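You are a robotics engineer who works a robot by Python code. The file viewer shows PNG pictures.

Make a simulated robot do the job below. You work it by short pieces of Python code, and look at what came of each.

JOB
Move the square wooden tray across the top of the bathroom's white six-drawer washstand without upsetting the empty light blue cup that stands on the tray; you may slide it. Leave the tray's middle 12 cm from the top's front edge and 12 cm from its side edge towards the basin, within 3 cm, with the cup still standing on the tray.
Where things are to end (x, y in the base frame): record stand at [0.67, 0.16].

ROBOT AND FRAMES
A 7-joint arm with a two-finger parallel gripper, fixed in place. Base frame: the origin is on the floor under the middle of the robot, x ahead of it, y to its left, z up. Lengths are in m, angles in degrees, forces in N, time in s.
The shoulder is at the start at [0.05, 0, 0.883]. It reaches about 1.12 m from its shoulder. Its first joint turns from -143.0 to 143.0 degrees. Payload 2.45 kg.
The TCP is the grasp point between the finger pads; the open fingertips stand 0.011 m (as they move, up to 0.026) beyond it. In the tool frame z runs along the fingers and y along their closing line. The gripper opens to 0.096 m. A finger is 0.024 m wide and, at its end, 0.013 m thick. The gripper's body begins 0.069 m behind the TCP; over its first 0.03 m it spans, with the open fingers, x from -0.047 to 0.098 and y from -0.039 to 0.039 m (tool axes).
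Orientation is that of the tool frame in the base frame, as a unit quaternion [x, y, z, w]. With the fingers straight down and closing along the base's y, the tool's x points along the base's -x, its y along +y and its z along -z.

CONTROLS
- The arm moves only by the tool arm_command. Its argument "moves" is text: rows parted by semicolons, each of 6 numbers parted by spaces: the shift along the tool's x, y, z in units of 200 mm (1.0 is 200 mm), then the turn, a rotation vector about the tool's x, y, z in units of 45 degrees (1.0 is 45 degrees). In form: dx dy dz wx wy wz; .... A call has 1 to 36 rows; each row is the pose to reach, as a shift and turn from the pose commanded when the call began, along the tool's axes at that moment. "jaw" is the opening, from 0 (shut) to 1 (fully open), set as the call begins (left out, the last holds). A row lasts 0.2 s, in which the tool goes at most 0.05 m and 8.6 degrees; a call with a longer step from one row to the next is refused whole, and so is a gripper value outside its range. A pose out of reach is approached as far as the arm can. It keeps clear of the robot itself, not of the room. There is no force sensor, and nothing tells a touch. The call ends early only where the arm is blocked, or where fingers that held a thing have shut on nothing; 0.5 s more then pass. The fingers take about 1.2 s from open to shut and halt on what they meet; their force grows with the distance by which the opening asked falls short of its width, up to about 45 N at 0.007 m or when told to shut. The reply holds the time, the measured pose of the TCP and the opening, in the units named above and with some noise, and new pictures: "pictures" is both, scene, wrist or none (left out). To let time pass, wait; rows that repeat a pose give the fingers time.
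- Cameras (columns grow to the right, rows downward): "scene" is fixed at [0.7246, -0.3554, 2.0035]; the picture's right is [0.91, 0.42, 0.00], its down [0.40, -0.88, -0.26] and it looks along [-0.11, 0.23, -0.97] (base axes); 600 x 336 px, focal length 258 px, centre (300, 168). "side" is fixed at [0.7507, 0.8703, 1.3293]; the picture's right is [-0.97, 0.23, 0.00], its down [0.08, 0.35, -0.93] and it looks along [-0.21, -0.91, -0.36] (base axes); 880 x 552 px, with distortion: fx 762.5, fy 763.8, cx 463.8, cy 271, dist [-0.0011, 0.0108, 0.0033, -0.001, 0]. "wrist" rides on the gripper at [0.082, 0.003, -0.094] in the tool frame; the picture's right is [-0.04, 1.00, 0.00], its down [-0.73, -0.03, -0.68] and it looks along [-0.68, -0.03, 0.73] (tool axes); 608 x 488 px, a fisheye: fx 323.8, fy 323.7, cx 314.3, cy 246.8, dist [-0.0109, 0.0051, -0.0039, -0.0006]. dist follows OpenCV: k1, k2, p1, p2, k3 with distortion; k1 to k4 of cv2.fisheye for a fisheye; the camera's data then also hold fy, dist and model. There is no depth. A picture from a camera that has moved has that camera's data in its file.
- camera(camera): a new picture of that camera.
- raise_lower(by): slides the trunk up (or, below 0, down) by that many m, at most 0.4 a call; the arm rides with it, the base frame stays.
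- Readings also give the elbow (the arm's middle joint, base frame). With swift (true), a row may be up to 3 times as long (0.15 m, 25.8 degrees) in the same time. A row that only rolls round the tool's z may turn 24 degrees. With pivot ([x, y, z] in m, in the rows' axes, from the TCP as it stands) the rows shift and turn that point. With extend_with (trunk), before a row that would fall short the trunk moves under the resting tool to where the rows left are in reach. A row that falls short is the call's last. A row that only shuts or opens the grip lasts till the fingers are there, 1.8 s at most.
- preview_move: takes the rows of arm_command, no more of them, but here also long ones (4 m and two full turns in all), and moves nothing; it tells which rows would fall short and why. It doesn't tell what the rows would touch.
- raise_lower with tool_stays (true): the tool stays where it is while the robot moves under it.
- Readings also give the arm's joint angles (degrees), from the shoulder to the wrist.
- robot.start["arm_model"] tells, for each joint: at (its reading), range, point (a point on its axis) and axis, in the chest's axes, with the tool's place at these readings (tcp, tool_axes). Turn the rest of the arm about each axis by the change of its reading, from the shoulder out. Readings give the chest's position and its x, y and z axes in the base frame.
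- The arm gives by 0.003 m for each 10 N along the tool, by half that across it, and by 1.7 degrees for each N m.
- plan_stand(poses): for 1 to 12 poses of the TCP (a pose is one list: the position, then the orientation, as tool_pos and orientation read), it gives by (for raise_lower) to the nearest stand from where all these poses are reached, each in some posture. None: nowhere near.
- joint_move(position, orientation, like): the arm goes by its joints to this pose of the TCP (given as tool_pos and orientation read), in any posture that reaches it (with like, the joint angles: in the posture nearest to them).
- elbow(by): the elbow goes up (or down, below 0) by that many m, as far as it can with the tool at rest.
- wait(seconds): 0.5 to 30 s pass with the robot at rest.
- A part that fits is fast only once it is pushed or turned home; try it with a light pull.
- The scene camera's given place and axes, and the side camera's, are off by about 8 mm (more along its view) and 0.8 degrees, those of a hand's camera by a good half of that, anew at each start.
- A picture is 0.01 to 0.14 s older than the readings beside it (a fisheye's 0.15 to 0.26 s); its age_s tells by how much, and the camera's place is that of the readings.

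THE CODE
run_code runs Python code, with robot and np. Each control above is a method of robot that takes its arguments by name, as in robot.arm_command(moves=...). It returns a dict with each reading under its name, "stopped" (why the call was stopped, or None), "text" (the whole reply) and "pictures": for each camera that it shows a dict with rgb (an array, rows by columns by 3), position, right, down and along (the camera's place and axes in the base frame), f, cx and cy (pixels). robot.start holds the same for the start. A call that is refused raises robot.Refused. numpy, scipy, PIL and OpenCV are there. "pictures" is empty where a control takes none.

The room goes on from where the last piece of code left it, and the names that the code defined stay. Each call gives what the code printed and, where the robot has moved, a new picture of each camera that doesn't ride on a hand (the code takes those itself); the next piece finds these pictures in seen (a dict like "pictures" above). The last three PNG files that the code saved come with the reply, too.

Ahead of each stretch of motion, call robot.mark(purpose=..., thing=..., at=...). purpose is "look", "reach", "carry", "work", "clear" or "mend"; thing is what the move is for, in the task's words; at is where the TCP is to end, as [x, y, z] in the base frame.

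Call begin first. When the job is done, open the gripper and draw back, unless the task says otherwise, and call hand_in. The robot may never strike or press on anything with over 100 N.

Request:
begin()

```text
The code runs in /workdir/runs/start0.
time: 0.0
tool_pos: [0.4113, 0.3657, 1.1459]
orientation: [0.001, 1.0, 0.0, -0.001]
gripper_width: 0.0959
joint angles: [-52.2, 8.3, 4.0, 13.4, -7.4, 33.7, 47.3]
elbow: [0.2543, 0.1954, 1.4174]
trunk travel left (down, up): [-0.543, 0.097]
chest position: [0.0008, 0.0005, 0.9689]
chest axes: [[1.0, -0.0002, 0.0], [0.0002, 1.0, -0.0002], [0.0, 0.0002, 1.0]]
at 0 s; pictures: scene, side
```

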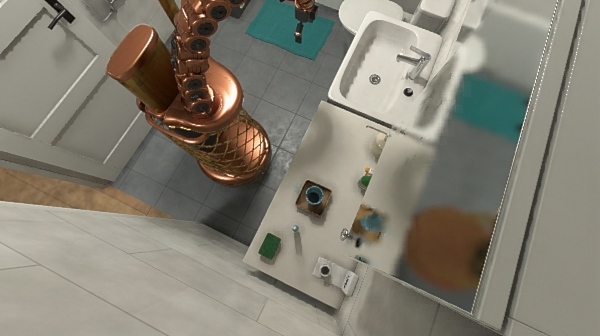

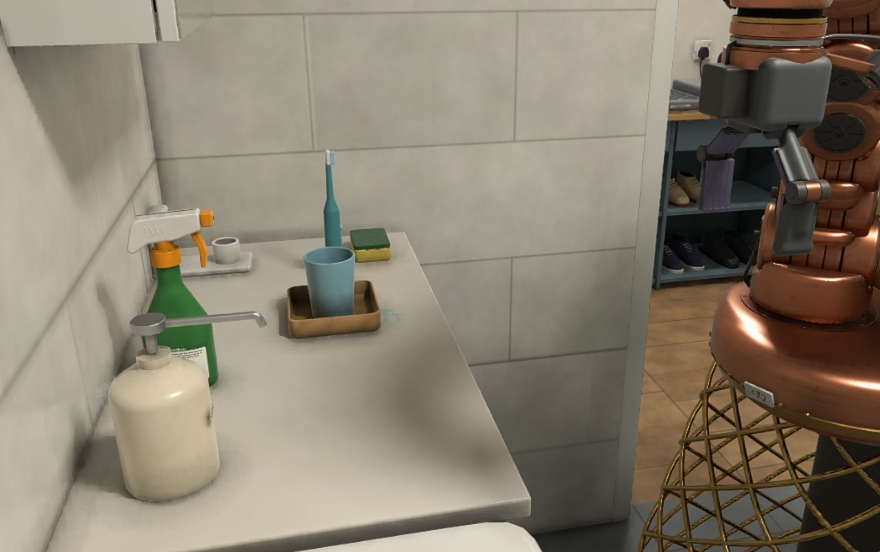

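```python
from PIL import Image
import cv2
s=robot.start
for k,v in s.items():
    if k!='pictures': print(k,v)
for c,p in s['pictures'].items():
    print(c,{k:v for k,v in p.items() if k!='rgb'})
P0=s['pictures']
Image.fromarray(P0['scene']['rgb']).crop((220,70,420,330)).resize((1000,1300),Image.BICUBIC).save('a.png')
Image.fromarray(P0['side']['rgb']).crop((240,130,480,370)).resize((1200,1200),Image.BICUBIC).save('b.png')
w=robot.camera(camera='wrist')
print({k:v for k,v in w['pictures']['wrist'].items() if k!='rgb'})
W0=w['pictures']['wrist']
Image.fromarray(W0['rgb']).resize((1216,976),Image.BICUBIC).save('c.png')
```

```text
stopped None
text time: 0.0
tool_pos: [0.4113, 0.3657, 1.1459]
orientation: [0.001, 1.0, 0.0, -0.001]
gripper_width: 0.0959
joint angles: [-52.2, 8.3, 4.0, 13.4, -7.4, 33.7, 47.3]
elbow: [0.2543, 0.1954, 1.4174]
trunk travel left (down, up): [-0.543, 0.097]
chest position: [0.0008, 0.0005, 0.9689]
chest axes: [[1.0, -0.0002, 0.0], [0.0002, 1.0, -0.0002], [0.0, 0.0002, 1.0]]
time 0.0
tool_pos [0.4113, 0.3657, 1.1459]
orientation [0.001, 1.0, 0.0, -0.001]
gripper_width 0.0959
joint angles [-52.2, 8.3, 4.0, 13.4, -7.4, 33.7, 47.3]
elbow [0.2543, 0.1954, 1.4174]
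trunk travel left (down, up) [-0.543, 0.097]
chest position [0.0008, 0.0005, 0.9689]
chest axes [[1.0, -0.0002, 0.0], [0.0002, 1.0, -0.0002], [0.0, 0.0002, 1.0]]
arm_model {'at': [-52.17, 8.35, 4.03, 13.4, -7.45, 33.68, 47.31], 'range': [[-141.0, 141.0], [-24.0, 37.0], [-36.0, 36.0], [-17.0, 37.0], [-164.0, 164.0], [-39.0, 39.0], [-172.0, 172.0]], 'point': [[0.05, -0.0002, -0.0849], [0.0685, 0.0236, 0.1358], [0.1085, 0.0671, 0.2619], [0.253, 0.1952, 0.4497], [0.2994, 0.2455, 0.463], [0.4104, 0.3658, 0.3901], [0.4104, 0.3658, 0.3301]], 'axis': [[0.0, 0.0002, -1.0], [-2.3694, 1.8401, 0.0004], [1.1114, 1.4313, -0.8463], [-2.9822, 2.6167, 0.5092], [0.6656, 0.7213, 0.1916], [-2.2048, 2.0345, 0.0003], [0.0002, 0.0003, -1.0]], 'slides': [False, False, False, False, False, False, False], 'tcp': [0.4104, 0.3659, 0.1785], 'tool_axes': [[-1.0, 0.0002, -0.0002], [0.0002, 1.0, 0.0003], [0.0002, 0.0003, -1.0]]}
scene {'position': array([ 0.7246, -0.3554,  2.0035]), 'right': array([0.9085, 0.4178, 0.    ]), 'down': array([ 0.4039, -0.8784, -0.2556]), 'along': array([-0.1068,  0.2322, -0.9668]), 'f': 258.1, 'cx': 300.0, 'cy': 168.0, 'age_s': 0.077}
wrist {'position': array([0.3285, 0.3699, 1.2379]), 'right': array([ 4.030e-02,  9.992e-01, -7.000e-04]), 'down': array([ 0.7338, -0.0291,  0.6788]), 'along': array([ 0.6782, -0.0279, -0.7343]), 'f': 323.8, 'cx': 314.3, 'cy': 246.8, 'fy': 323.7, 'dist': array([-0.0109,  0.0051, -0.0039, -0.0006]), 'model': 'fisheye', 'age_s': 0.182}
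side {'position': array([0.7507, 0.8703, 1.3293]), 'right': array([-0.9741,  0.2262,  0.    ]), 'down': array([ 0.0823,  0.3545, -0.9314]), 'along': array([-0.2106, -0.9073, -0.3639]), 'f': 762.5, 'cx': 463.8, 'cy': 271.0, 'fy': 763.8, 'dist': array([-0.0011,  0.0108,  0.0033, -0.001 ,  0.    ]), 'model': 'radial', 'age_s': 0.064}
{'position': array([0.3285, 0.3699, 1.2379]), 'right': array([ 4.030e-02,  9.992e-01, -7.000e-04]), 'down': array([ 0.7338, -0.0291,  0.6788]), 'along': array([ 0.6782, -0.0279, -0.7343]), 'f': 323.8, 'cx': 314.3, 'cy': 246.8, 'fy': 323.7, 'dist': array([-0.0109,  0.0051, -0.0039, -0.0006]), 'model': 'fisheye', 'age_s': 0.182}
at 0 s; pictures: a.png, b.png, c.png
```

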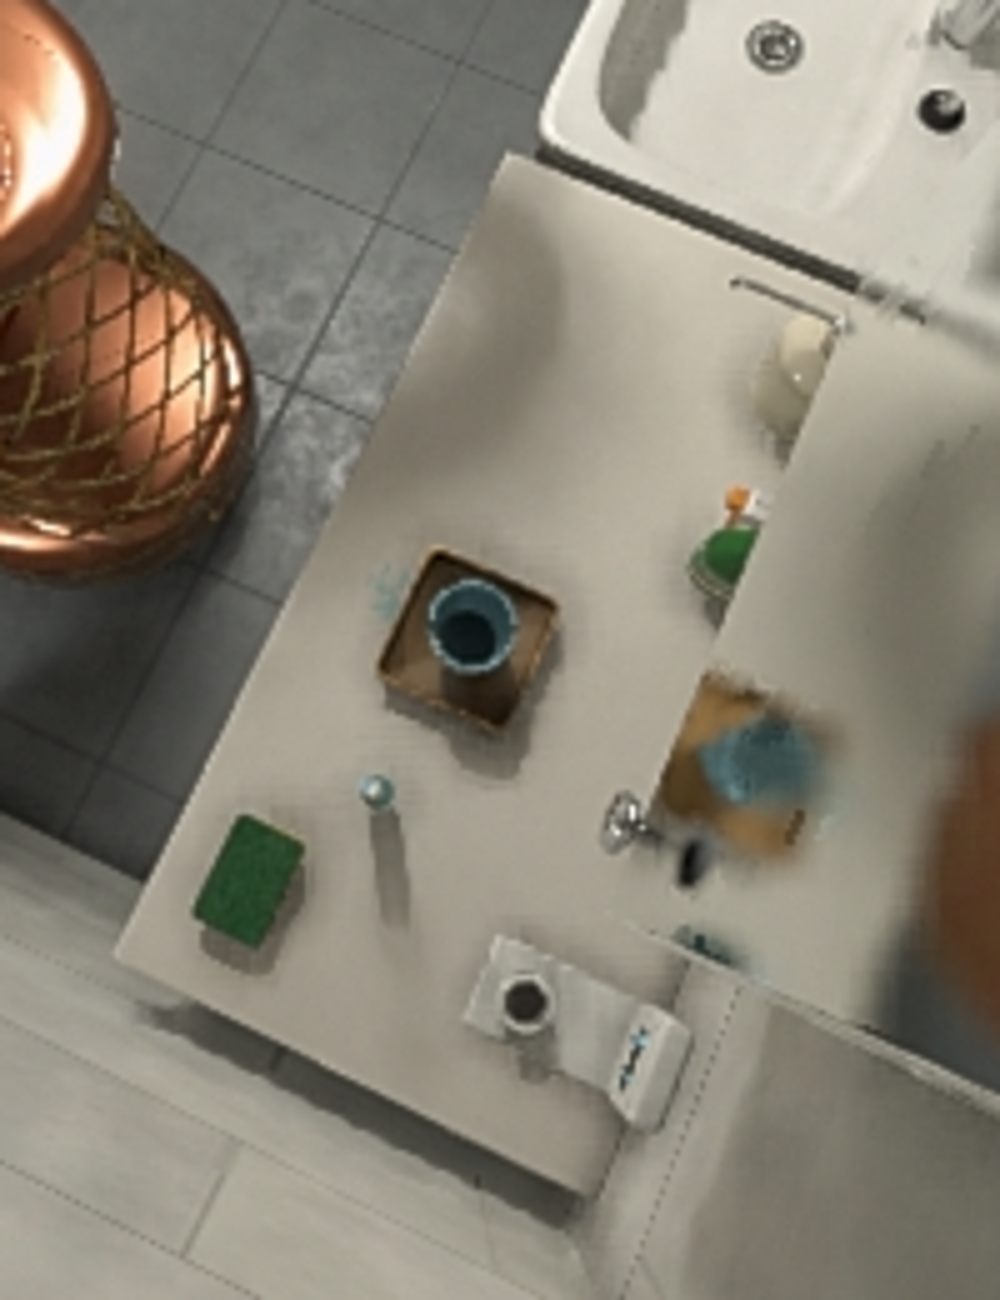

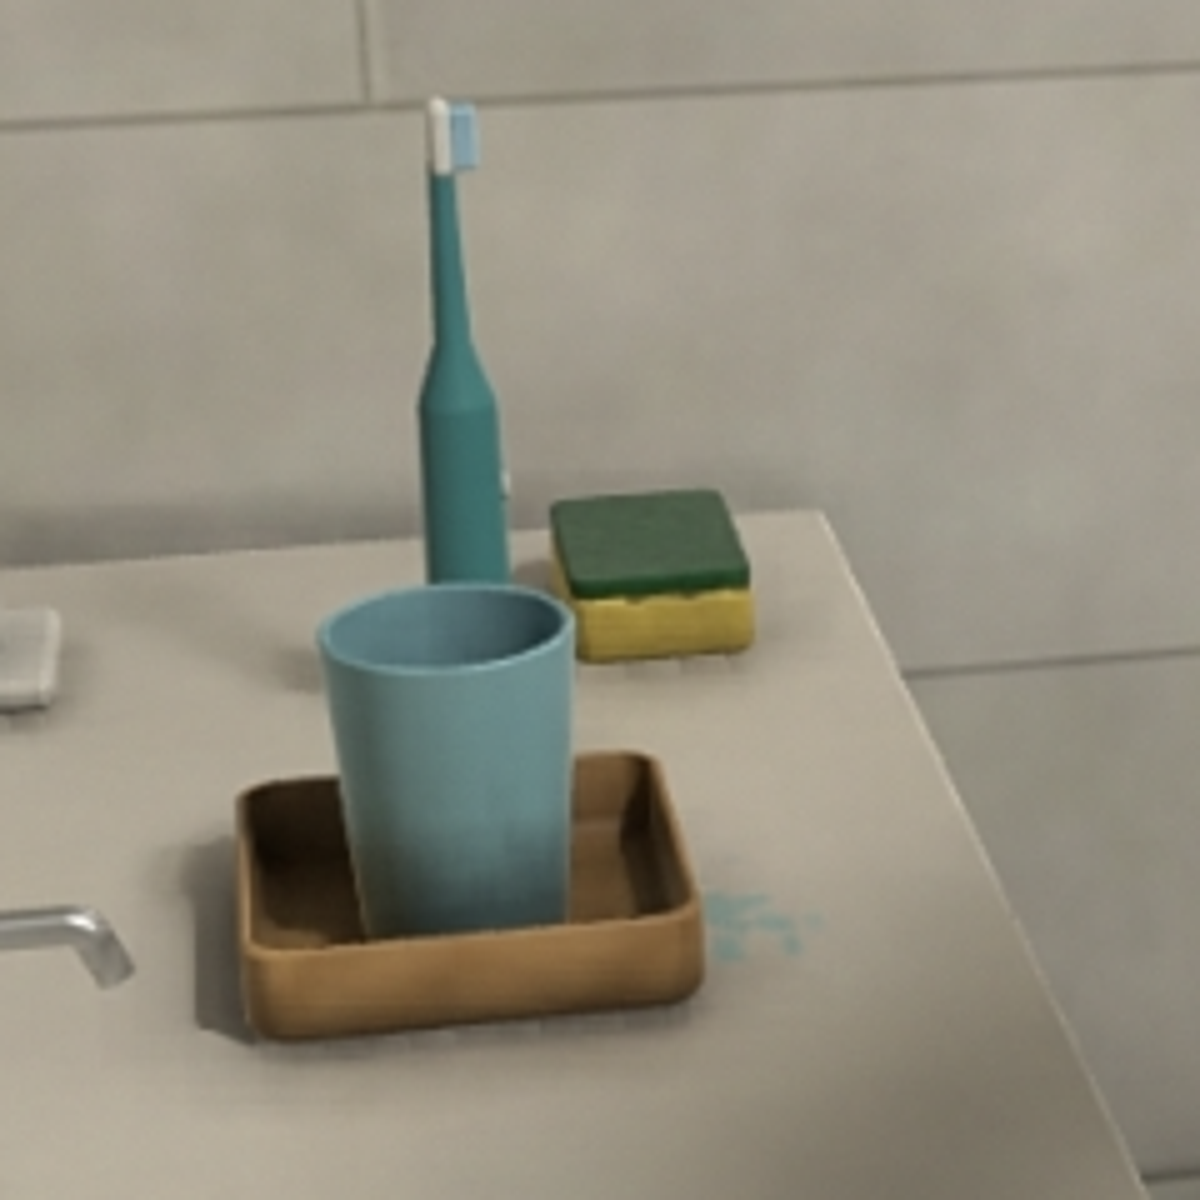

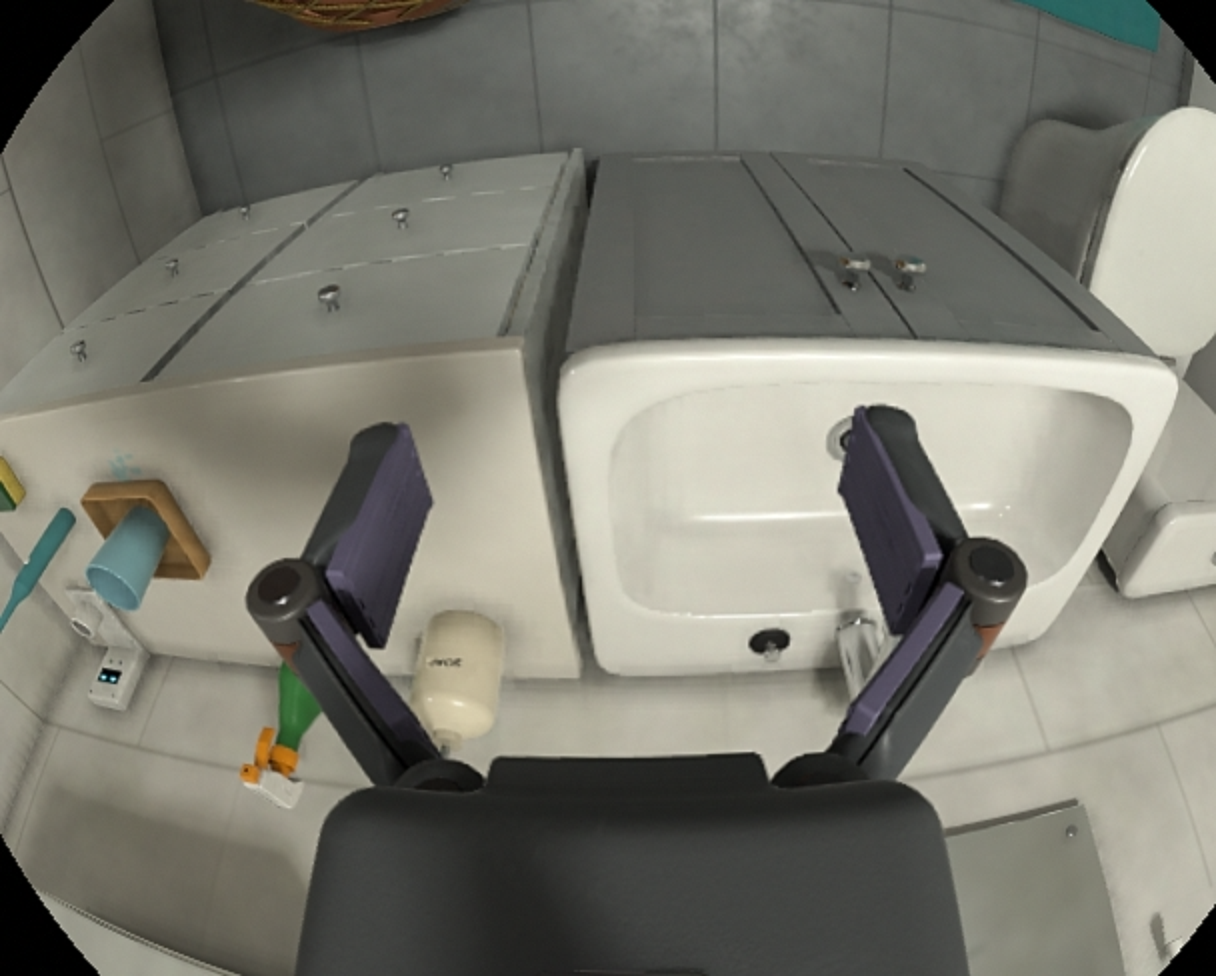

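```python
def KD(c):
    return np.array([[c['f'],0,c['cx']],[0,c.get('fy',c['f']),c['cy']],[0,0,1.]]), np.array(c.get('dist',np.zeros(5)),float)
def Rc(c): return np.array([c['right'],c['down'],c['along']],float)
def ray(c,u,v):
    K,D=KD(c); p=np.array([[[u,v]]],float)
    n=(cv2.fisheye.undistortPoints(p,K,D) if c.get('model')=='fisheye' else cv2.undistortPoints(p,K,D))[0,0]
    d=Rc(c).T@np.array([n[0],n[1],1]); return np.array(c['position'],float),d/np.linalg.norm(d)
def proj(c,X):
    X=np.atleast_2d(np.array(X,float)); K,D=KD(c)
    Y=(X-np.array(c['position']))@Rc(c).T
    if c.get('model')=='fisheye':
        r=np.hypot(Y[:,0],Y[:,1]); th=np.arctan2(r,Y[:,2]); td=th*(1+D[0]*th**2+D[1]*th**4+D[2]*th**6+D[3]*th**8)
        return np.c_[K[0,0]*td*Y[:,0]/r+K[0,2],K[1,1]*td*Y[:,1]/r+K[1,2]]
    return cv2.projectPoints(Y,np.zeros(3),np.zeros(3),K,D)[0][:,0]
def onz(c,u,v,z):
    o,d=ray(c,u,v); return o+d*(z-o[2])/d[2]
def tri(*obs):
    A=np.zeros((3,3));b=np.zeros(3);rs=[]
    for c,u,v in obs:
        o,d=ray(c,u,v);M=np.eye(3)-np.outer(d,d);A+=M;b+=M@o;rs.append((o,M))
    X=np.linalg.solve(A,b);return X.round(4),[round(float(np.linalg.norm(M@(X-o))),4) for o,M in rs]
SC,SD=P0['scene'],P0['side']
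a=lambda x,y:(SC,220+x/5-.5,70+y/5-.5)
b=lambda x,y:(SD,240+x/5-.5,130+y/5-.5)
c=lambda x,y:(W0,x/2-.5,y/2-.5)
print('corner basin',tri(a(507,152),(SD,530,498),c(521,346)))
print('corner far',tri(a(115,955),b(822,512)))
print('cup rim',tri(a(472,627),b(446,629),c(113,589)))
print('tray front +y',tri(a(436,546),b(703,915),c(163,480)))
print('tray back +y',tri(a(562,603),b(243,958),c(202,581)))
print('tray front -y',tri(a(375,672),b(650,750),c(80,499)))
print('tray back -y',tri(a(502,735),b(235,785)))
print('brush top',tri(a(372,793),b(437,98)))
print('pump spout',tri(a(735,283),(SD,260,315)))
def crop(c,box,s,name):
    Image.fromarray(c['rgb']).crop(box).resize(((box[2]-box[0])*s,(box[3]-box[1])*s),Image.BICUBIC).save(name)
crop(W0,(20,215,140,325),10,'a.png')
crop(SC,(285,170,345,230),18,'b.png')
crop(SD,(640,0,880,280),4,'c.png')
```

```text
corner basin (array([0.5461, 0.2842, 0.8486]), [0.0011, 0.0019, 0.0016])
corner far (array([ 0.5446, -0.546 ,  0.8544]), [0.0015, 0.0015])
cup rim (array([ 0.7102, -0.1759,  0.9433]), [0.0058, 0.0085, 0.0116])
tray front +y (array([ 0.646 , -0.109 ,  0.8664]), [0.006, 0.0168, 0.0187])
tray back +y (array([ 0.7718, -0.1141,  0.8766]), [0.0037, 0.0056, 0.0075])
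tray front -y (array([ 0.6479, -0.2366,  0.8754]), [0.0054, 0.0092, 0.0123])
tray back -y (array([ 0.7695, -0.2455,  0.8811]), [0.0016, 0.0016])
brush top (array([ 0.6927, -0.3392,  1.0705]), [0.0008, 0.0008])
pump spout (array([0.7909, 0.1594, 1.0162]), [0.0005, 0.0005])
at 0 s; pictures: a.png, b.png, c.png
```

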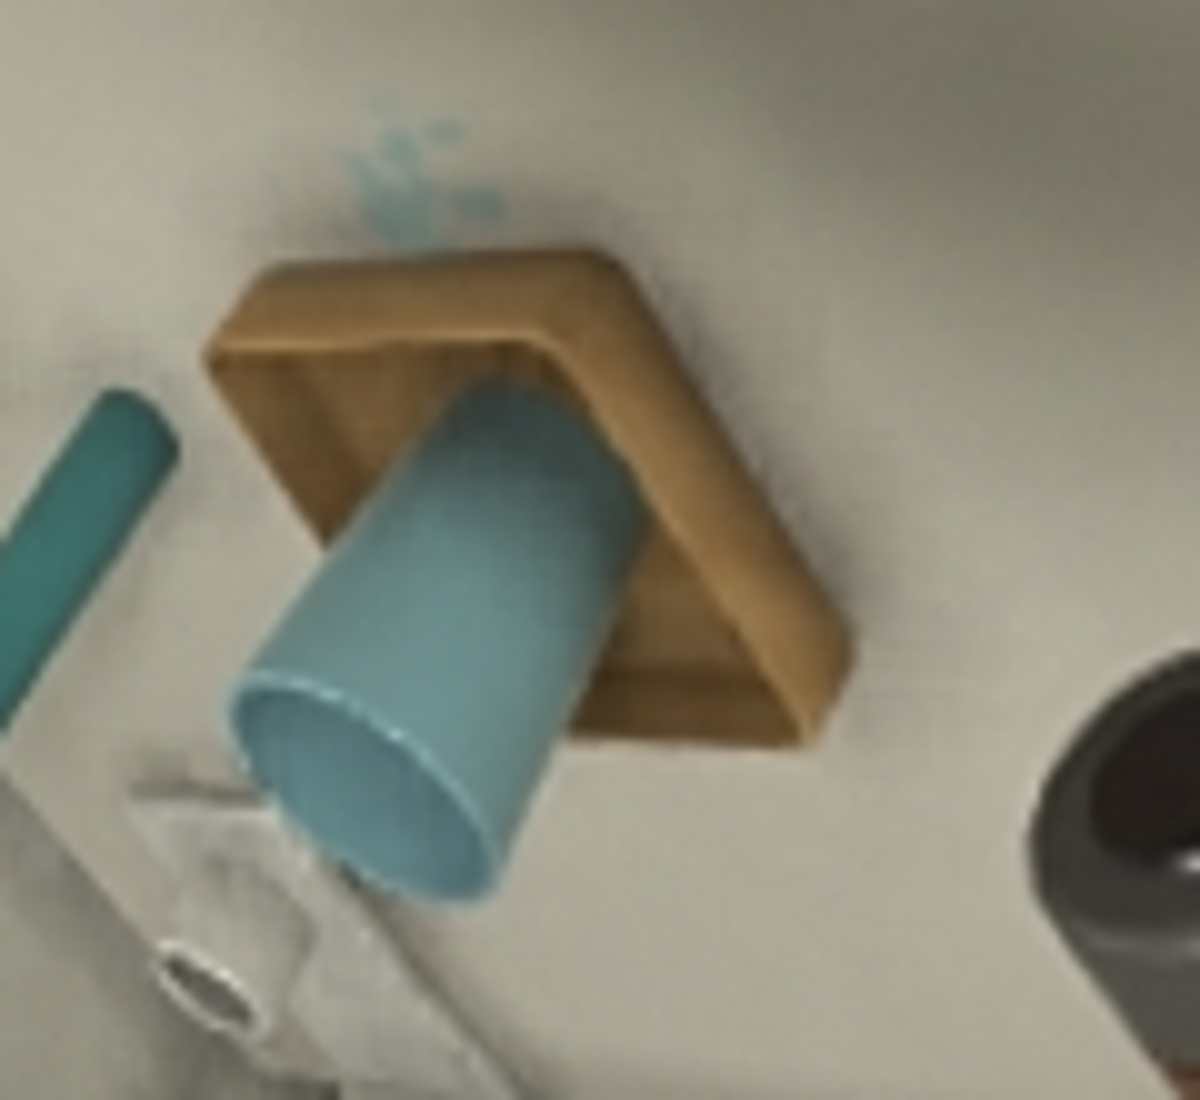

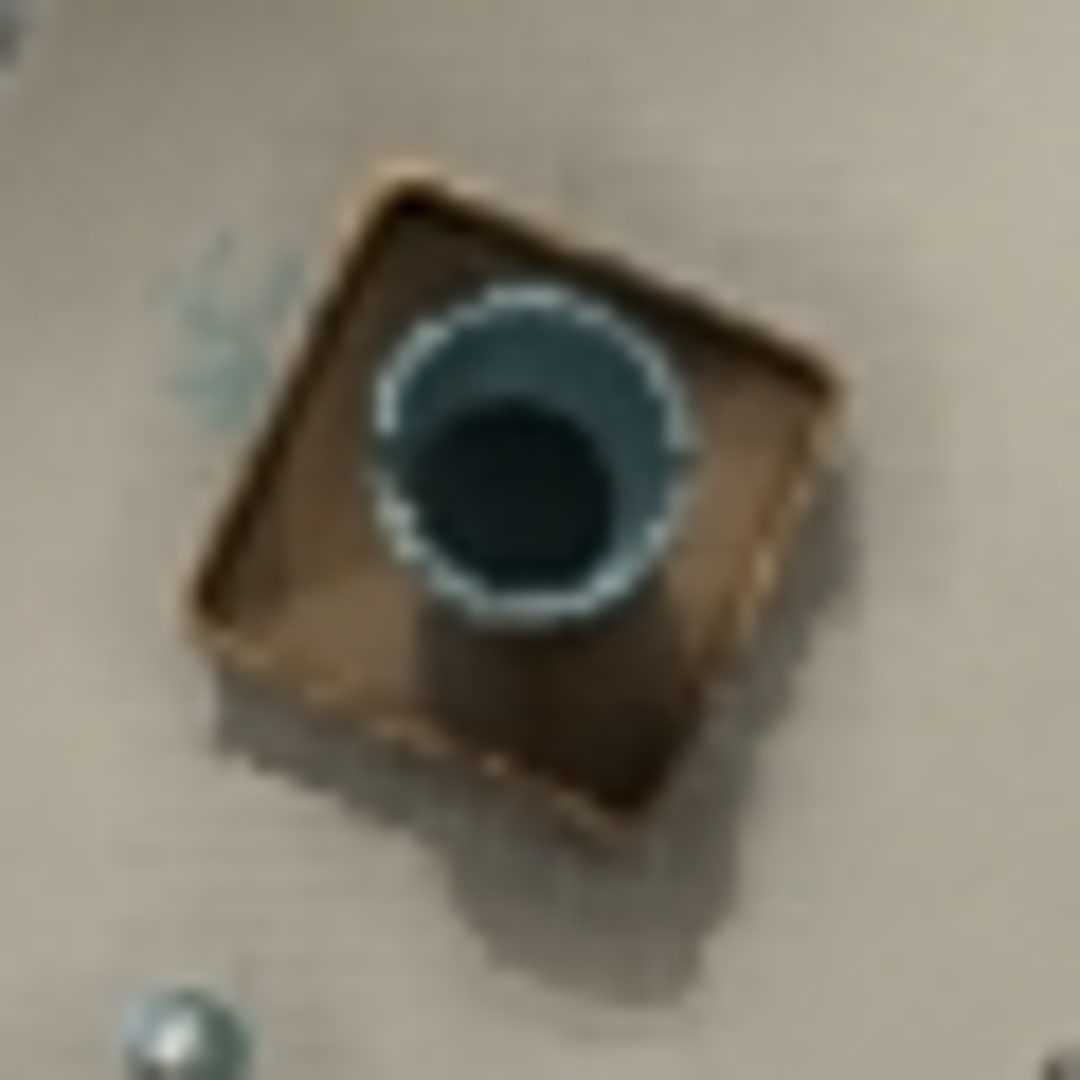

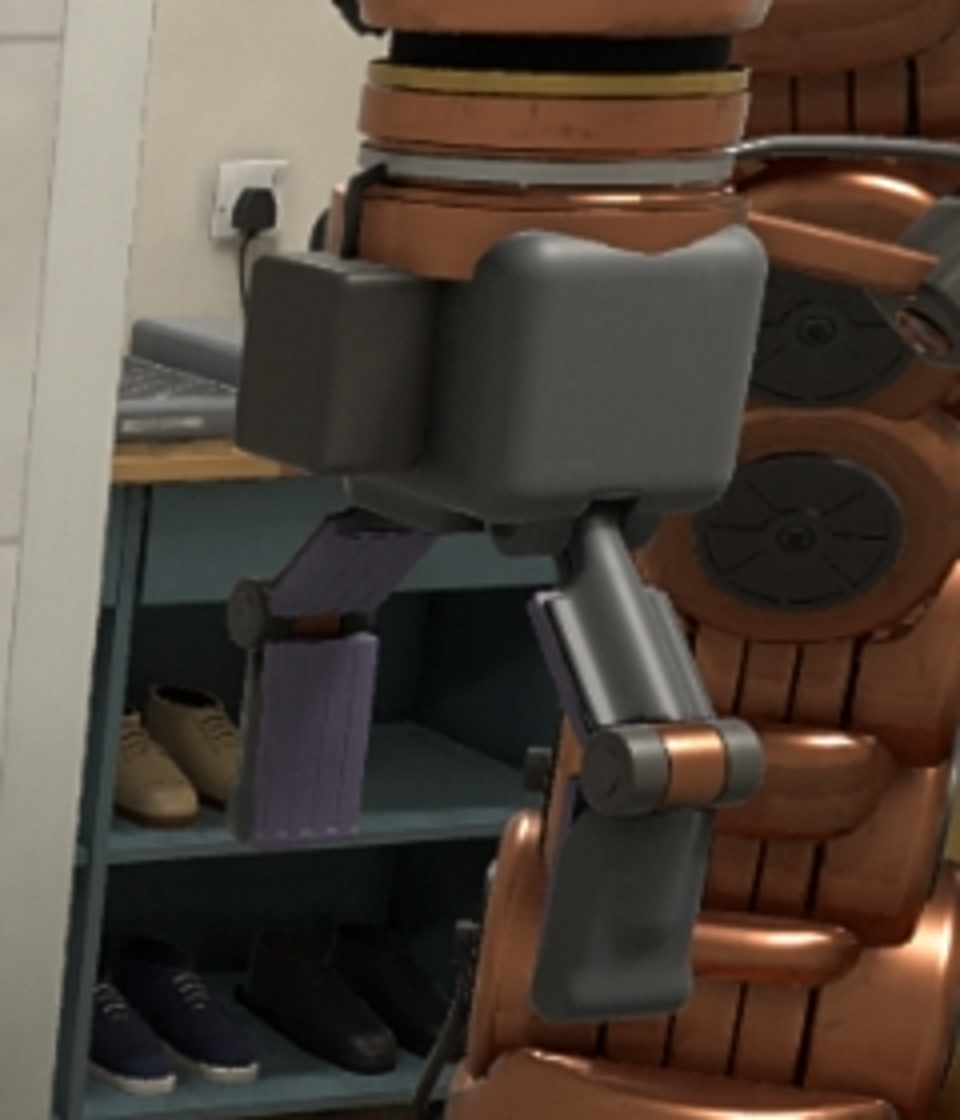

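```python
from scipy.spatial.transform import Rotation as Ro, Slerp
from scipy.optimize import least_squares
w10=lambda x,y:(W0,20+x/10-.5,215+y/10-.5)
s18=lambda x,y:(SC,285+x/18-.5,170+y/18-.5)
print('f+y',tri(s18(400,172),b(697,912),w10(542,338)))
print('b+y',tri(s18(842,385),b(252,956),w10(810,742)))
print('f-y',tri(s18(188,620),b(648,753),w10(208,355)))
print('b-y',tri(s18(632,835),b(243,790)))
print('cup',tri(s18(530,452),b(446,629),w10(363,793)))
for p in [(400,172),(842,385),(632,835),(188,620)]: print('sc',onz(*s18(*p),0.879).round(4))
for p in [(280,955),(670,917),(697,900),(660,770),(620,752),(280,780),(238,810),(245,940)]: print('sd',onz(*b(*p),0.879).round(4))
for p in [(290,1039),(670,1003)]: print('sd bottom',onz(*b(*p),0.851).round(4))
for p in [(317,635),(575,622),(446,583),(446,675)]: print('cup',onz(*b(*p),0.951).round(4))
def Rtool(tilt,yaw):
    t=np.radians(tilt)
    M=np.array([[-np.cos(t),0,-np.sin(t)],[0,1,0],[np.sin(t),0,-np.cos(t)]]).T
    return Ro.from_euler('z',yaw,degrees=True)*Ro.from_matrix(M)
cmd=[np.array(s['tool_pos']),Ro.from_quat(s['orientation'])]
def rows(poses,base=None):
    p0,R0=base or cmd
    return '; '.join(' '.join('%.5f'%v for v in np.r_[R0.inv().apply(p-p0)/0.2,(R0.inv()*R).as_rotvec(degrees=True)/45]) for p,R in poses)
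def ease(n):
    t=np.arange(1,n+1)/n; return t*t*(3-2*t)
def line(p,R,n,ctrl=None):
    sl=Slerp([0,1],Ro.concatenate([cmd[1],R])); p=np.array(p,float)
    if ctrl is None: return [(cmd[0]+(p-cmd[0])*u,sl(u)) for u in ease(n)]
    return [((1-u)**2*cmd[0]+2*u*(1-u)*np.array(ctrl)+u*u*p,sl(u)) for u in ease(n)]
Rg=Rtool(20,0); G=np.array([0.675,-0.115,0.888]); Pre=G-0.1*Rg.apply([0,0,1]); E=G+[-0.043,0.342,0]
print(robot.preview_move(moves=rows([(Pre,Rg),(G,Rg),((G+E)/2,Rg),(E,Rg),(E-0.15*Rg.apply([0,0,1]),Rg)]))['text'])
```

```text
f+y (array([ 0.6486, -0.1145,  0.8766]), [0.004, 0.0071, 0.0086])
b+y (array([ 0.7705, -0.117 ,  0.8743]), [0.0046, 0.0071, 0.0094])
f-y (array([ 0.6496, -0.2355,  0.8754]), [0.0058, 0.0092, 0.0126])
b-y (array([ 0.7673, -0.2436,  0.88  ]), [0.0015, 0.0015])
cup (array([ 0.7098, -0.1752,  0.9436]), [0.0054, 0.0083, 0.0111])
sc [ 0.6489 -0.1191  0.879 ]
sc [ 0.7691 -0.1225  0.879 ]
sc [ 0.7658 -0.2435  0.879 ]
sc [ 0.6479 -0.2413  0.879 ]
sd [ 0.7608 -0.1218  0.879 ]
sd [ 0.6521 -0.1224  0.879 ]
sd [ 0.6432 -0.1323  0.879 ]
sd [ 0.6421 -0.2331  0.879 ]
sd [ 0.6527 -0.2509  0.879 ]
sd [ 0.7575 -0.2519  0.879 ]
sd [ 0.7706 -0.2305  0.879 ]
sd [ 0.7701 -0.1342  0.879 ]
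sd bottom [ 0.7601 -0.126   0.851 ]
sd bottom [ 0.653  -0.1247  0.851 ]
cup [ 0.7434 -0.181   0.951 ]
cup [ 0.6703 -0.175   0.951 ]
cup [ 0.7045 -0.2177  0.951 ]
cup [ 0.7095 -0.14    0.951 ]
every row is in reach
at 0 s; pictures: scene, side
```

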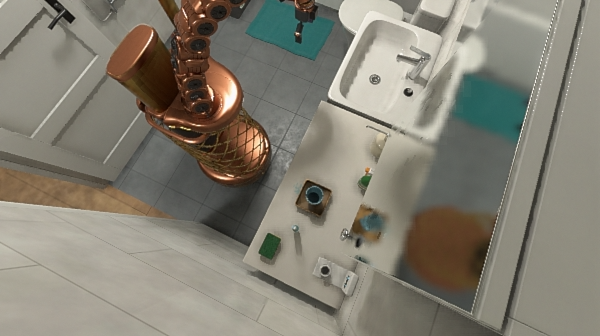

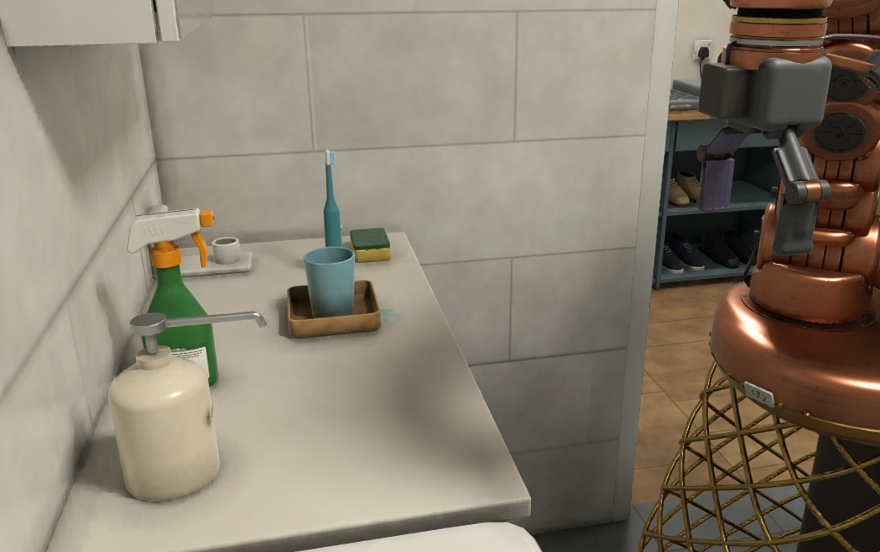

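```python
def go(poses,jaw=None,pictures=None):
    kw={}
    if jaw is not None: kw['jaw']=jaw
    if pictures: kw['pictures']=pictures
    r=robot.arm_command(moves=rows(poses),**kw)
    print(r['text'],'| stopped:',r['stopped'])
    if r['stopped'] is None: cmd[0],cmd[1]=poses[-1]
    else: cmd[0],cmd[1]=np.array(r['tool_pos']),Ro.from_quat(r['orientation'])
    return r
G=np.array([0.674,-0.119,0.888]); Pre=G-0.085*Rg.apply([0,0,1])
robot.mark(purpose='reach',thing='square wooden tray',at=G.tolist())
r=go(line(Pre,Rg,20,ctrl=[0.56,0.02,1.09]),jaw=0.26)
W1=robot.camera(camera='wrist')['pictures']['wrist']
D1=robot.camera(camera='side')['pictures']['side']
crop(W1,(0,0,608,488),2,'a.png'); crop(D1,(260,120,500,360),5,'b.png')
print({k:v for k,v in W1.items() if k!='rgb'})
```

```text
time: 4.5
tool_pos: [0.6458, -0.117, 0.9681]
orientation: [-0.003, 0.985, 0.0, 0.173]
gripper_width: 0.025
joint angles: [-10.1, 8.5, 22.5, 20.5, -44.3, 16.8, 4.6]
elbow: [0.3539, -0.1322, 1.3086]
joints allow a turn about the tool's z of: [200.0, -180.0]
trunk travel left (down, up): [-0.543, 0.097]
chest position: [0.0008, 0.0004, 0.9688]
chest axes: [[1.0, 0.0, 0.0], [0.0, 1.0, -0.0001], [0.0, 0.0001, 1.0]] | stopped: None
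{'position': array([ 0.5372, -0.1143,  1.0277]), 'right': array([0.0325, 0.9994, 0.0133]), 'down': array([ 0.4574, -0.0268,  0.8889]), 'along': array([ 0.8886, -0.0228, -0.458 ]), 'f': 323.8, 'cx': 314.3, 'cy': 246.8, 'fy': 323.7, 'dist': array([-0.0109,  0.0051, -0.0039, -0.0006]), 'model': 'fisheye', 'age_s': 0.204}
at 4 s; pictures: scene, side, a.png, b.png
```

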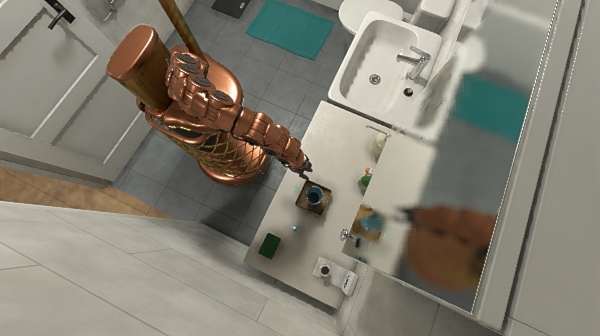

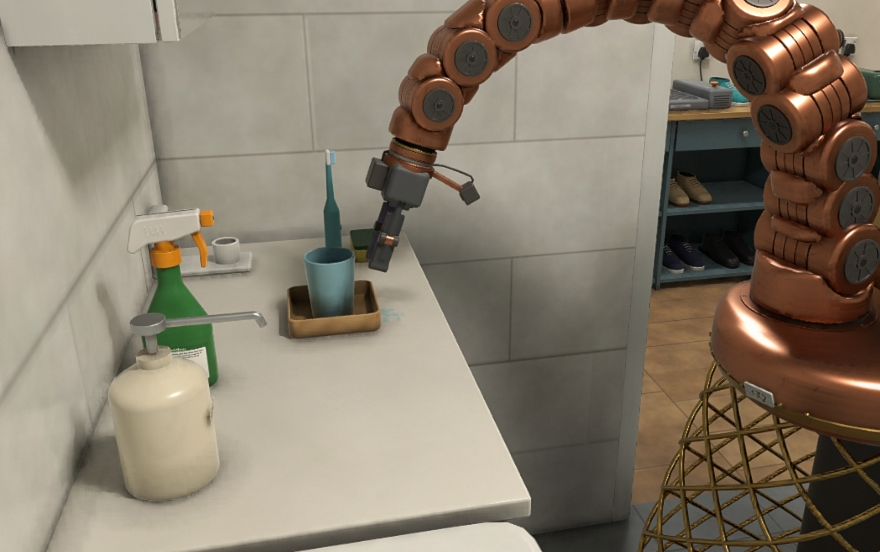

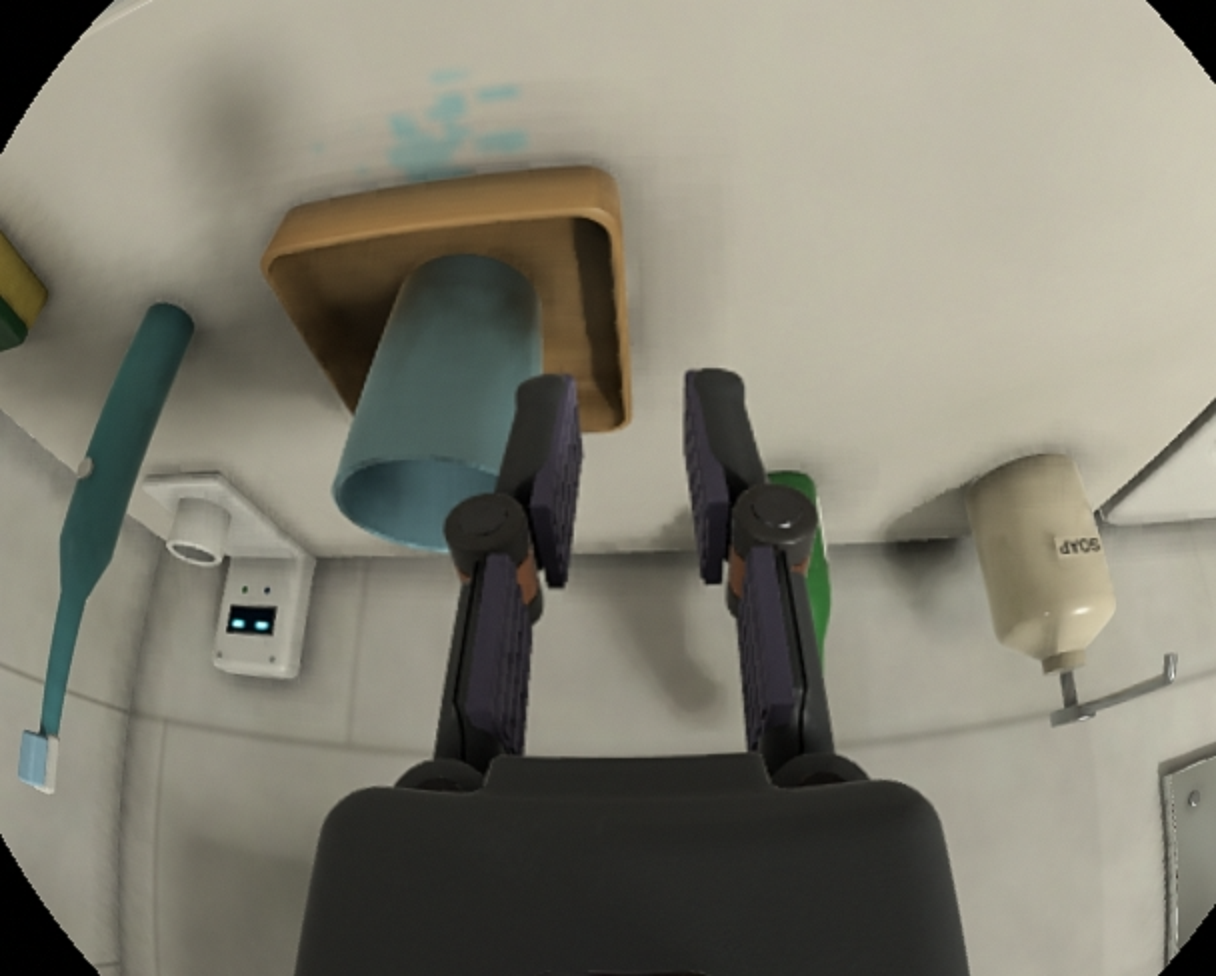

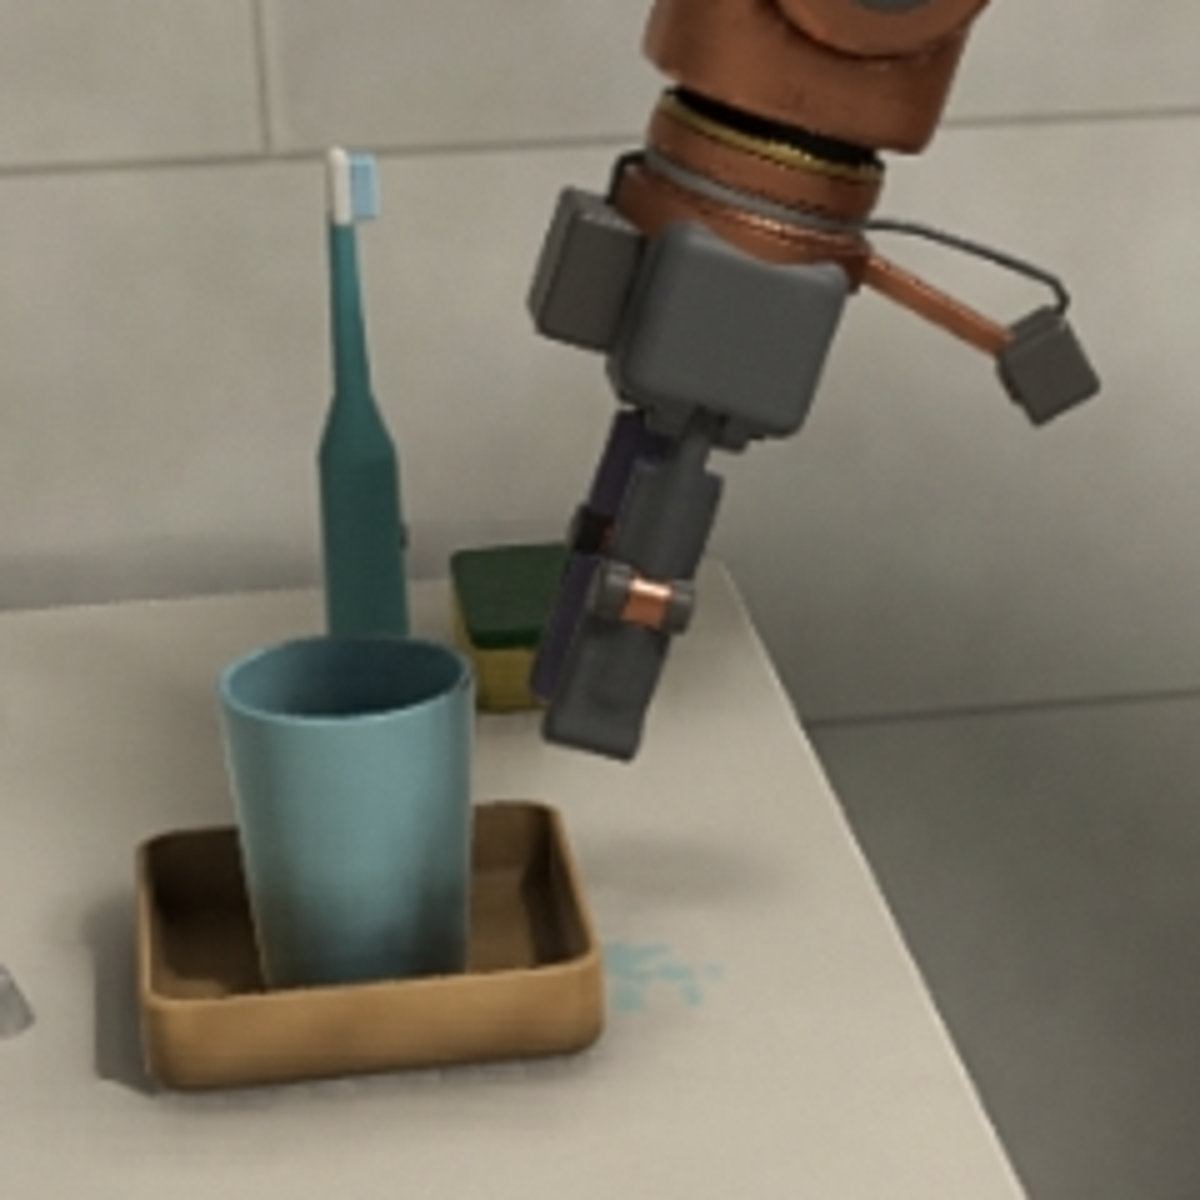

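```python
T1=(np.array(r['tool_pos']),Ro.from_quat(r['orientation']))
c1=lambda x,y:(W1,x/2-.5,y/2-.5)
d1=lambda x,y:(D1,260+x/5-.5,120+y/5-.5)
for L in (0.02,0.026):
  for x in (0.012,-0.012):
    for y in (-0.0125,0.0125,0.022):
        X=T1[0]+T1[1].apply([x,y,L]); print(L,x,y,((proj(W1,X)+.5)*2).round(),((proj(D1,X)+.5-[260,120])*5).round())
print('f+y',tri(c1(606,218),b(697,912)),tri(c1(606,218),s18(400,172)),tri(c1(606,218),w10(542,338)))
print('b+y',tri(c1(622,427),b(252,956)),tri(c1(622,427),s18(842,385)),tri(c1(622,427),w10(810,742)))
print('f-y',tri(c1(267,260),b(648,753)),tri(c1(267,260),s18(188,620)),tri(c1(267,260),w10(208,355)))
print('stain',tri(c1(500,93),b(795,943)),tri(c1(500,93),w10(442,130)))
print('stain',tri(c1(448,76),b(815,918)))
for p in [(617,250),(622,320),(627,410),(560,213),(420,226),(300,250),(590,432)]: print(p,onz(*c1(*p),0.879).round(4))
crop(W1,(250,70,390,230),8,'a.png')
```

```text
0.02 0.012 -0.0125 [[566. 372.]] [[595. 737.]]
0.02 0.012 0.0125 [[689. 367.]] [[607. 769.]]
0.02 0.012 0.022 [[735. 366.]] [[611. 782.]]
0.02 -0.012 -0.0125 [[577. 461.]] [[513. 717.]]
0.02 -0.012 0.0125 [[687. 458.]] [[523. 748.]]
0.02 -0.012 0.022 [[728. 456.]] [[527. 761.]]
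0.026 0.012 -0.0125 [[569. 357.]] [[588. 757.]]
0.026 0.012 0.0125 [[686. 353.]] [[600. 789.]]
0.026 0.012 0.022 [[731. 352.]] [[605. 802.]]
0.026 -0.012 -0.0125 [[579. 445.]] [[506. 736.]]
0.026 -0.012 0.0125 [[685. 441.]] [[517. 768.]]
0.026 -0.012 0.022 [[725. 440.]] [[520. 781.]]
f+y (array([ 0.6471, -0.1213,  0.8827]), [0.0033, 0.0033]) (array([ 0.6491, -0.1215,  0.8858]), [0.001, 0.001]) (array([ 0.6647, -0.1239,  0.8613]), [0.0025, 0.0025])
b+y (array([ 0.7678, -0.1234,  0.8777]), [0.0012, 0.0012]) (array([ 0.7691, -0.1225,  0.8758]), [0.0006, 0.0006]) (array([ 0.7874, -0.1235,  0.8608]), [0.0023, 0.0023])
f-y (array([ 0.6466, -0.2246,  0.8887]), [0.0003, 0.0003]) (array([ 0.6517, -0.2374,  0.8775]), [0.0054, 0.0054]) (array([ 0.6711, -0.2513,  0.8546]), [0.0022, 0.0022])
stain (array([ 0.6167, -0.1491,  0.8573]), [0.0042, 0.0042]) (array([ 0.6332, -0.1571,  0.8296]), [0.0015, 0.0015])
stain (array([ 0.6085, -0.1623,  0.8586]), [0.004, 0.004])
(617, 250) [ 0.6666 -0.1203  0.879 ]
(622, 320) [ 0.6981 -0.1201  0.879 ]
(627, 410) [ 0.7515 -0.1203  0.879 ]
(560, 213) [ 0.6512 -0.1357  0.879 ]
(420, 226) [ 0.651  -0.1772  0.879 ]
(300, 250) [ 0.653 -0.219  0.879]
(590, 432) [ 0.7669 -0.1366  0.879 ]
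at 4 s; pictures: a.png
```

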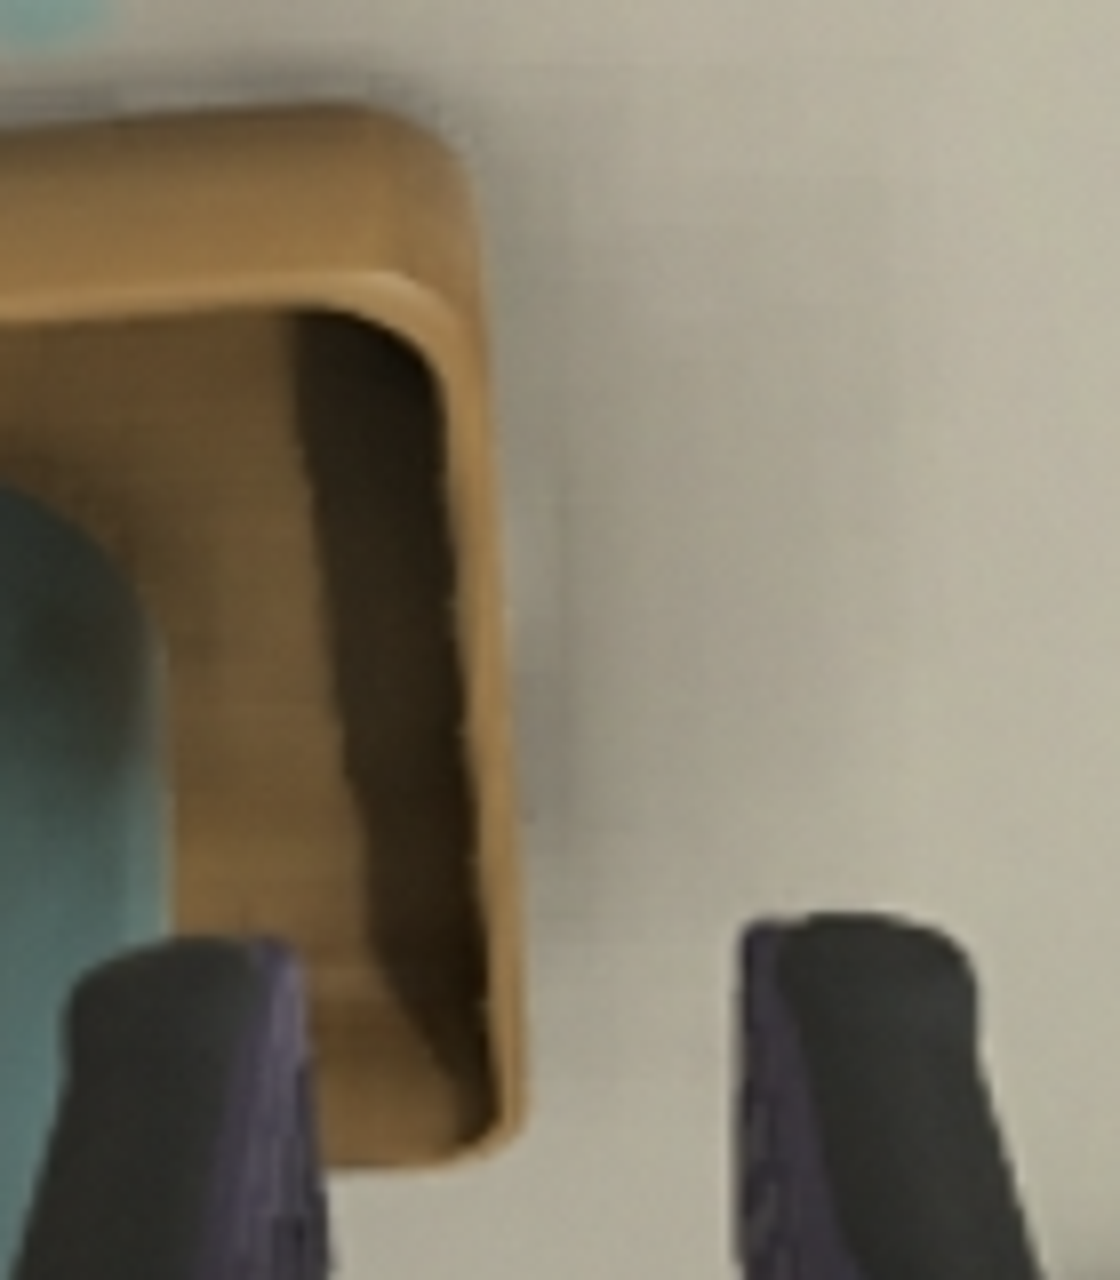

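```python
T0=(np.array(s['tool_pos']),Ro.from_quat(s['orientation']))
def adj(c,e):
    R=Rc(c); R2=Ro.from_rotvec(e[3:]).as_matrix()@R
    d=dict(c); d['position']=np.array(c['position'])+R.T@e[:3]; d['right'],d['down'],d['along']=R2; return d
def kind(c): return {'fisheye':0,'radial':1}.get(c.get('model'),2)
g4=lambda x,y:(SD,640+x/4-.5,y/4-.5)
pts={'cb':[a(507,152),(SD,530,498),c(521,346)],'cf':[a(115,955),b(822,512)],
'f+y':[s18(400,176),b(697,912),w10(542,338),c1(606,218)],
'b+y':[s18(842,385),b(252,954),w10(810,742),c1(624,427)],
'f-y':[s18(188,620),b(648,755),w10(208,355),c1(267,262)],
'b-y':[s18(632,835),b(243,790)],
'cup':[s18(530,452),b(446,629),w10(363,793)],
'st1':[c1(500,93),b(795,943),w10(442,130)],'st2':[c1(448,76),b(815,918)],'st3':[c1(503,141),b(728,948),w10(478,203)],
'brush':[a(372,793),b(437,98),c1(46,791)],
'spout':[a(735,285),(SD,263,323),c1(1171,657)]}
# fingertip points: (obs, pose, x, y, open?)
fing=[(g4(255,843),T0,-.0115,-.048,1),(g4(360,833),T0,.0115,-.048,1),(g4(533,1020),T0,-.012,.056,1),(g4(690,1012),T0,.012,.056,1),
(d1(543,740),T1,-.012,.021,0),(d1(633,762),T1,.012,.021,0),(d1(532,697),T1,-.0115,-.0125,0),
(c1(573,375),T1,.0115,-.0125,0),(c1(686,371),T1,.0115,.0125,0),(c1(582,455),T1,-.0115,-.0125,0),(c1(684,452),T1,-.0115,.0125,0),
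(c(407,423),T0,.0115,-.048,1),(c(857,407),T0,.0115,.048,1),(c(433,501),T0,-.0115,-.048,1),(c(838,488),T0,-.0115,.048,1)]
def bundle():
    names=list(pts)
    x0=np.r_[np.zeros(18),0.024,np.concatenate([tri(*pts[n])[0] for n in names])]
    sig=np.r_[[.003]*3,[np.radians(.4)]*3,[.006,.006,.01],[np.radians(.6)]*3,[.006,.006,.01],[np.radians(.6)]*3]
    def res(x):
        e=x[:18].reshape(3,6); out=[x[:18]/sig,[(x[18]-0.024)/0.003]]
        for i,n in enumerate(names):
            for cc,u,v in pts[n]: out.append((proj(adj(cc,e[kind(cc)]),x[19+3*i:22+3*i])[0]-[u,v])/(0.6 if kind(cc)==2 else 1.0))
        for (cc,u,v),T,fx,fy,op in fing:
            out.append((proj(adj(cc,e[kind(cc)]),T[0]+T[1].apply([fx,fy,0.011 if op else x[18]]))[0]-[u,v])/2)
        return np.concatenate(out)
    so=least_squares(res,x0,loss='soft_l1',x_scale=0.01); x=so.x
    sd=np.sqrt(np.diag(np.linalg.inv(so.jac.T@so.jac)))
    print('cost',so.cost,'L',x[18],sd[18]); e=x[:18].reshape(3,6); print((e[:,:3]*1000).round(1),np.degrees(e[:,3:]).round(2))
    for i,n in enumerate(names): print(n,x[19+3*i:22+3*i].round(4),sd[19+3*i:22+3*i].round(4))
    print(so.fun[19:].round(1)); return e,{n:x[19+3*i:22+3*i] for i,n in enumerate(names)}
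EE,XX=bundle()
A=lambda o:(adj(o[0],EE[kind(o[0])]),o[1],o[2])
zr=np.mean([XX[n][2] for n in ('f+y','b+y','f-y')])
for p in [(617,250),(622,320),(627,410),(560,213),(420,226)]: print(p,onz(*A(c1(*p)),zr).round(4))
```

```text
cost 16.171073559117197 L 0.023715169995979436 0.0010200855448915618
[[-0.  -1.7 -9. ]
 [ 1.2  5.4  5. ]
 [ 3.1  0.1  8.9]] [[ 0.43  0.31 -0.07]
 [ 0.22  0.57  0.02]
 [ 0.41 -0.15  0.44]]
cb [0.5521 0.2788 0.838 ] [0.0019 0.0019 0.0024]
cf [ 0.5565 -0.5498  0.8423] [0.0028 0.0048 0.004 ]
f+y [ 0.6553 -0.1241  0.8707] [0.0018 0.0008 0.002 ]
b+y [ 0.7775 -0.1242  0.8697] [0.002  0.001  0.0017]
f-y [ 0.6563 -0.2432  0.8709] [0.0019 0.0018 0.0022]
b-y [ 0.7783 -0.2445  0.8699] [0.0025 0.0034 0.0027]
cup [ 0.7163 -0.1828  0.9397] [0.0019 0.0024 0.0021]
st1 [ 0.6225 -0.1554  0.8424] [0.0016 0.001  0.0022]
st2 [ 0.6137 -0.1704  0.8427] [0.0016 0.0012 0.0024]
st3 [ 0.6418 -0.1577  0.8417] [0.0017 0.001  0.0021]
brush [ 0.703  -0.3394  1.0593] [0.0021 0.0023 0.0012]
spout [0.7956 0.1596 0.9991] [0.002  0.0025 0.0018]
[ 0.2  0.3  0.6  0.3 -0.4  0.9 -0.2 -0.1 -0.1  0.  -1.   0.  -1.2 -0.6
  0.3  0.2  0.1 -0.4  0.   0.   0.1 -0.   0.2 -0.4 -0.   0.2 -0.2 -0.4
 -0.7 -0.2 -0.1  0.4 -0.1 -0.3  1.2  0.4  0.6 -0.   0.2  0.1  0.1 -0.1
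  0.1 -0.1  0.  -0.1 -0.2 -0.  -0.1  0.1 -0.   0.1  0.2  0.1  0.   0.1
  0.   0.  -0.1 -0.3  0.7 -0.2 -0.3  0.6 -0.5  0.2 -0.6 -0.  -0.3 -0.
  0.1 -0.   0.1  0.7 -0.5  1.   1.9 -0.2 -2.7 -0.5  1.1 -0.3  0.6 -0.4
  1.  -0.2  0.5 -0.   0.3 -0.1  0.6 -0.3  0.6 -0.4 -0.1  0.2 -1.1  0.6
 -0.4 -0.2 -0.7  0.1]
(617, 250) [ 0.6696 -0.1216  0.8704]
(622, 320) [ 0.7039 -0.1216  0.8704]
(627, 410) [ 0.7624 -0.1222  0.8704]
(560, 213) [ 0.6528 -0.1381  0.8704]
(420, 226) [ 0.6524 -0.1831  0.8704]
at 4 s; pictures: none, as the robot has not moved
```

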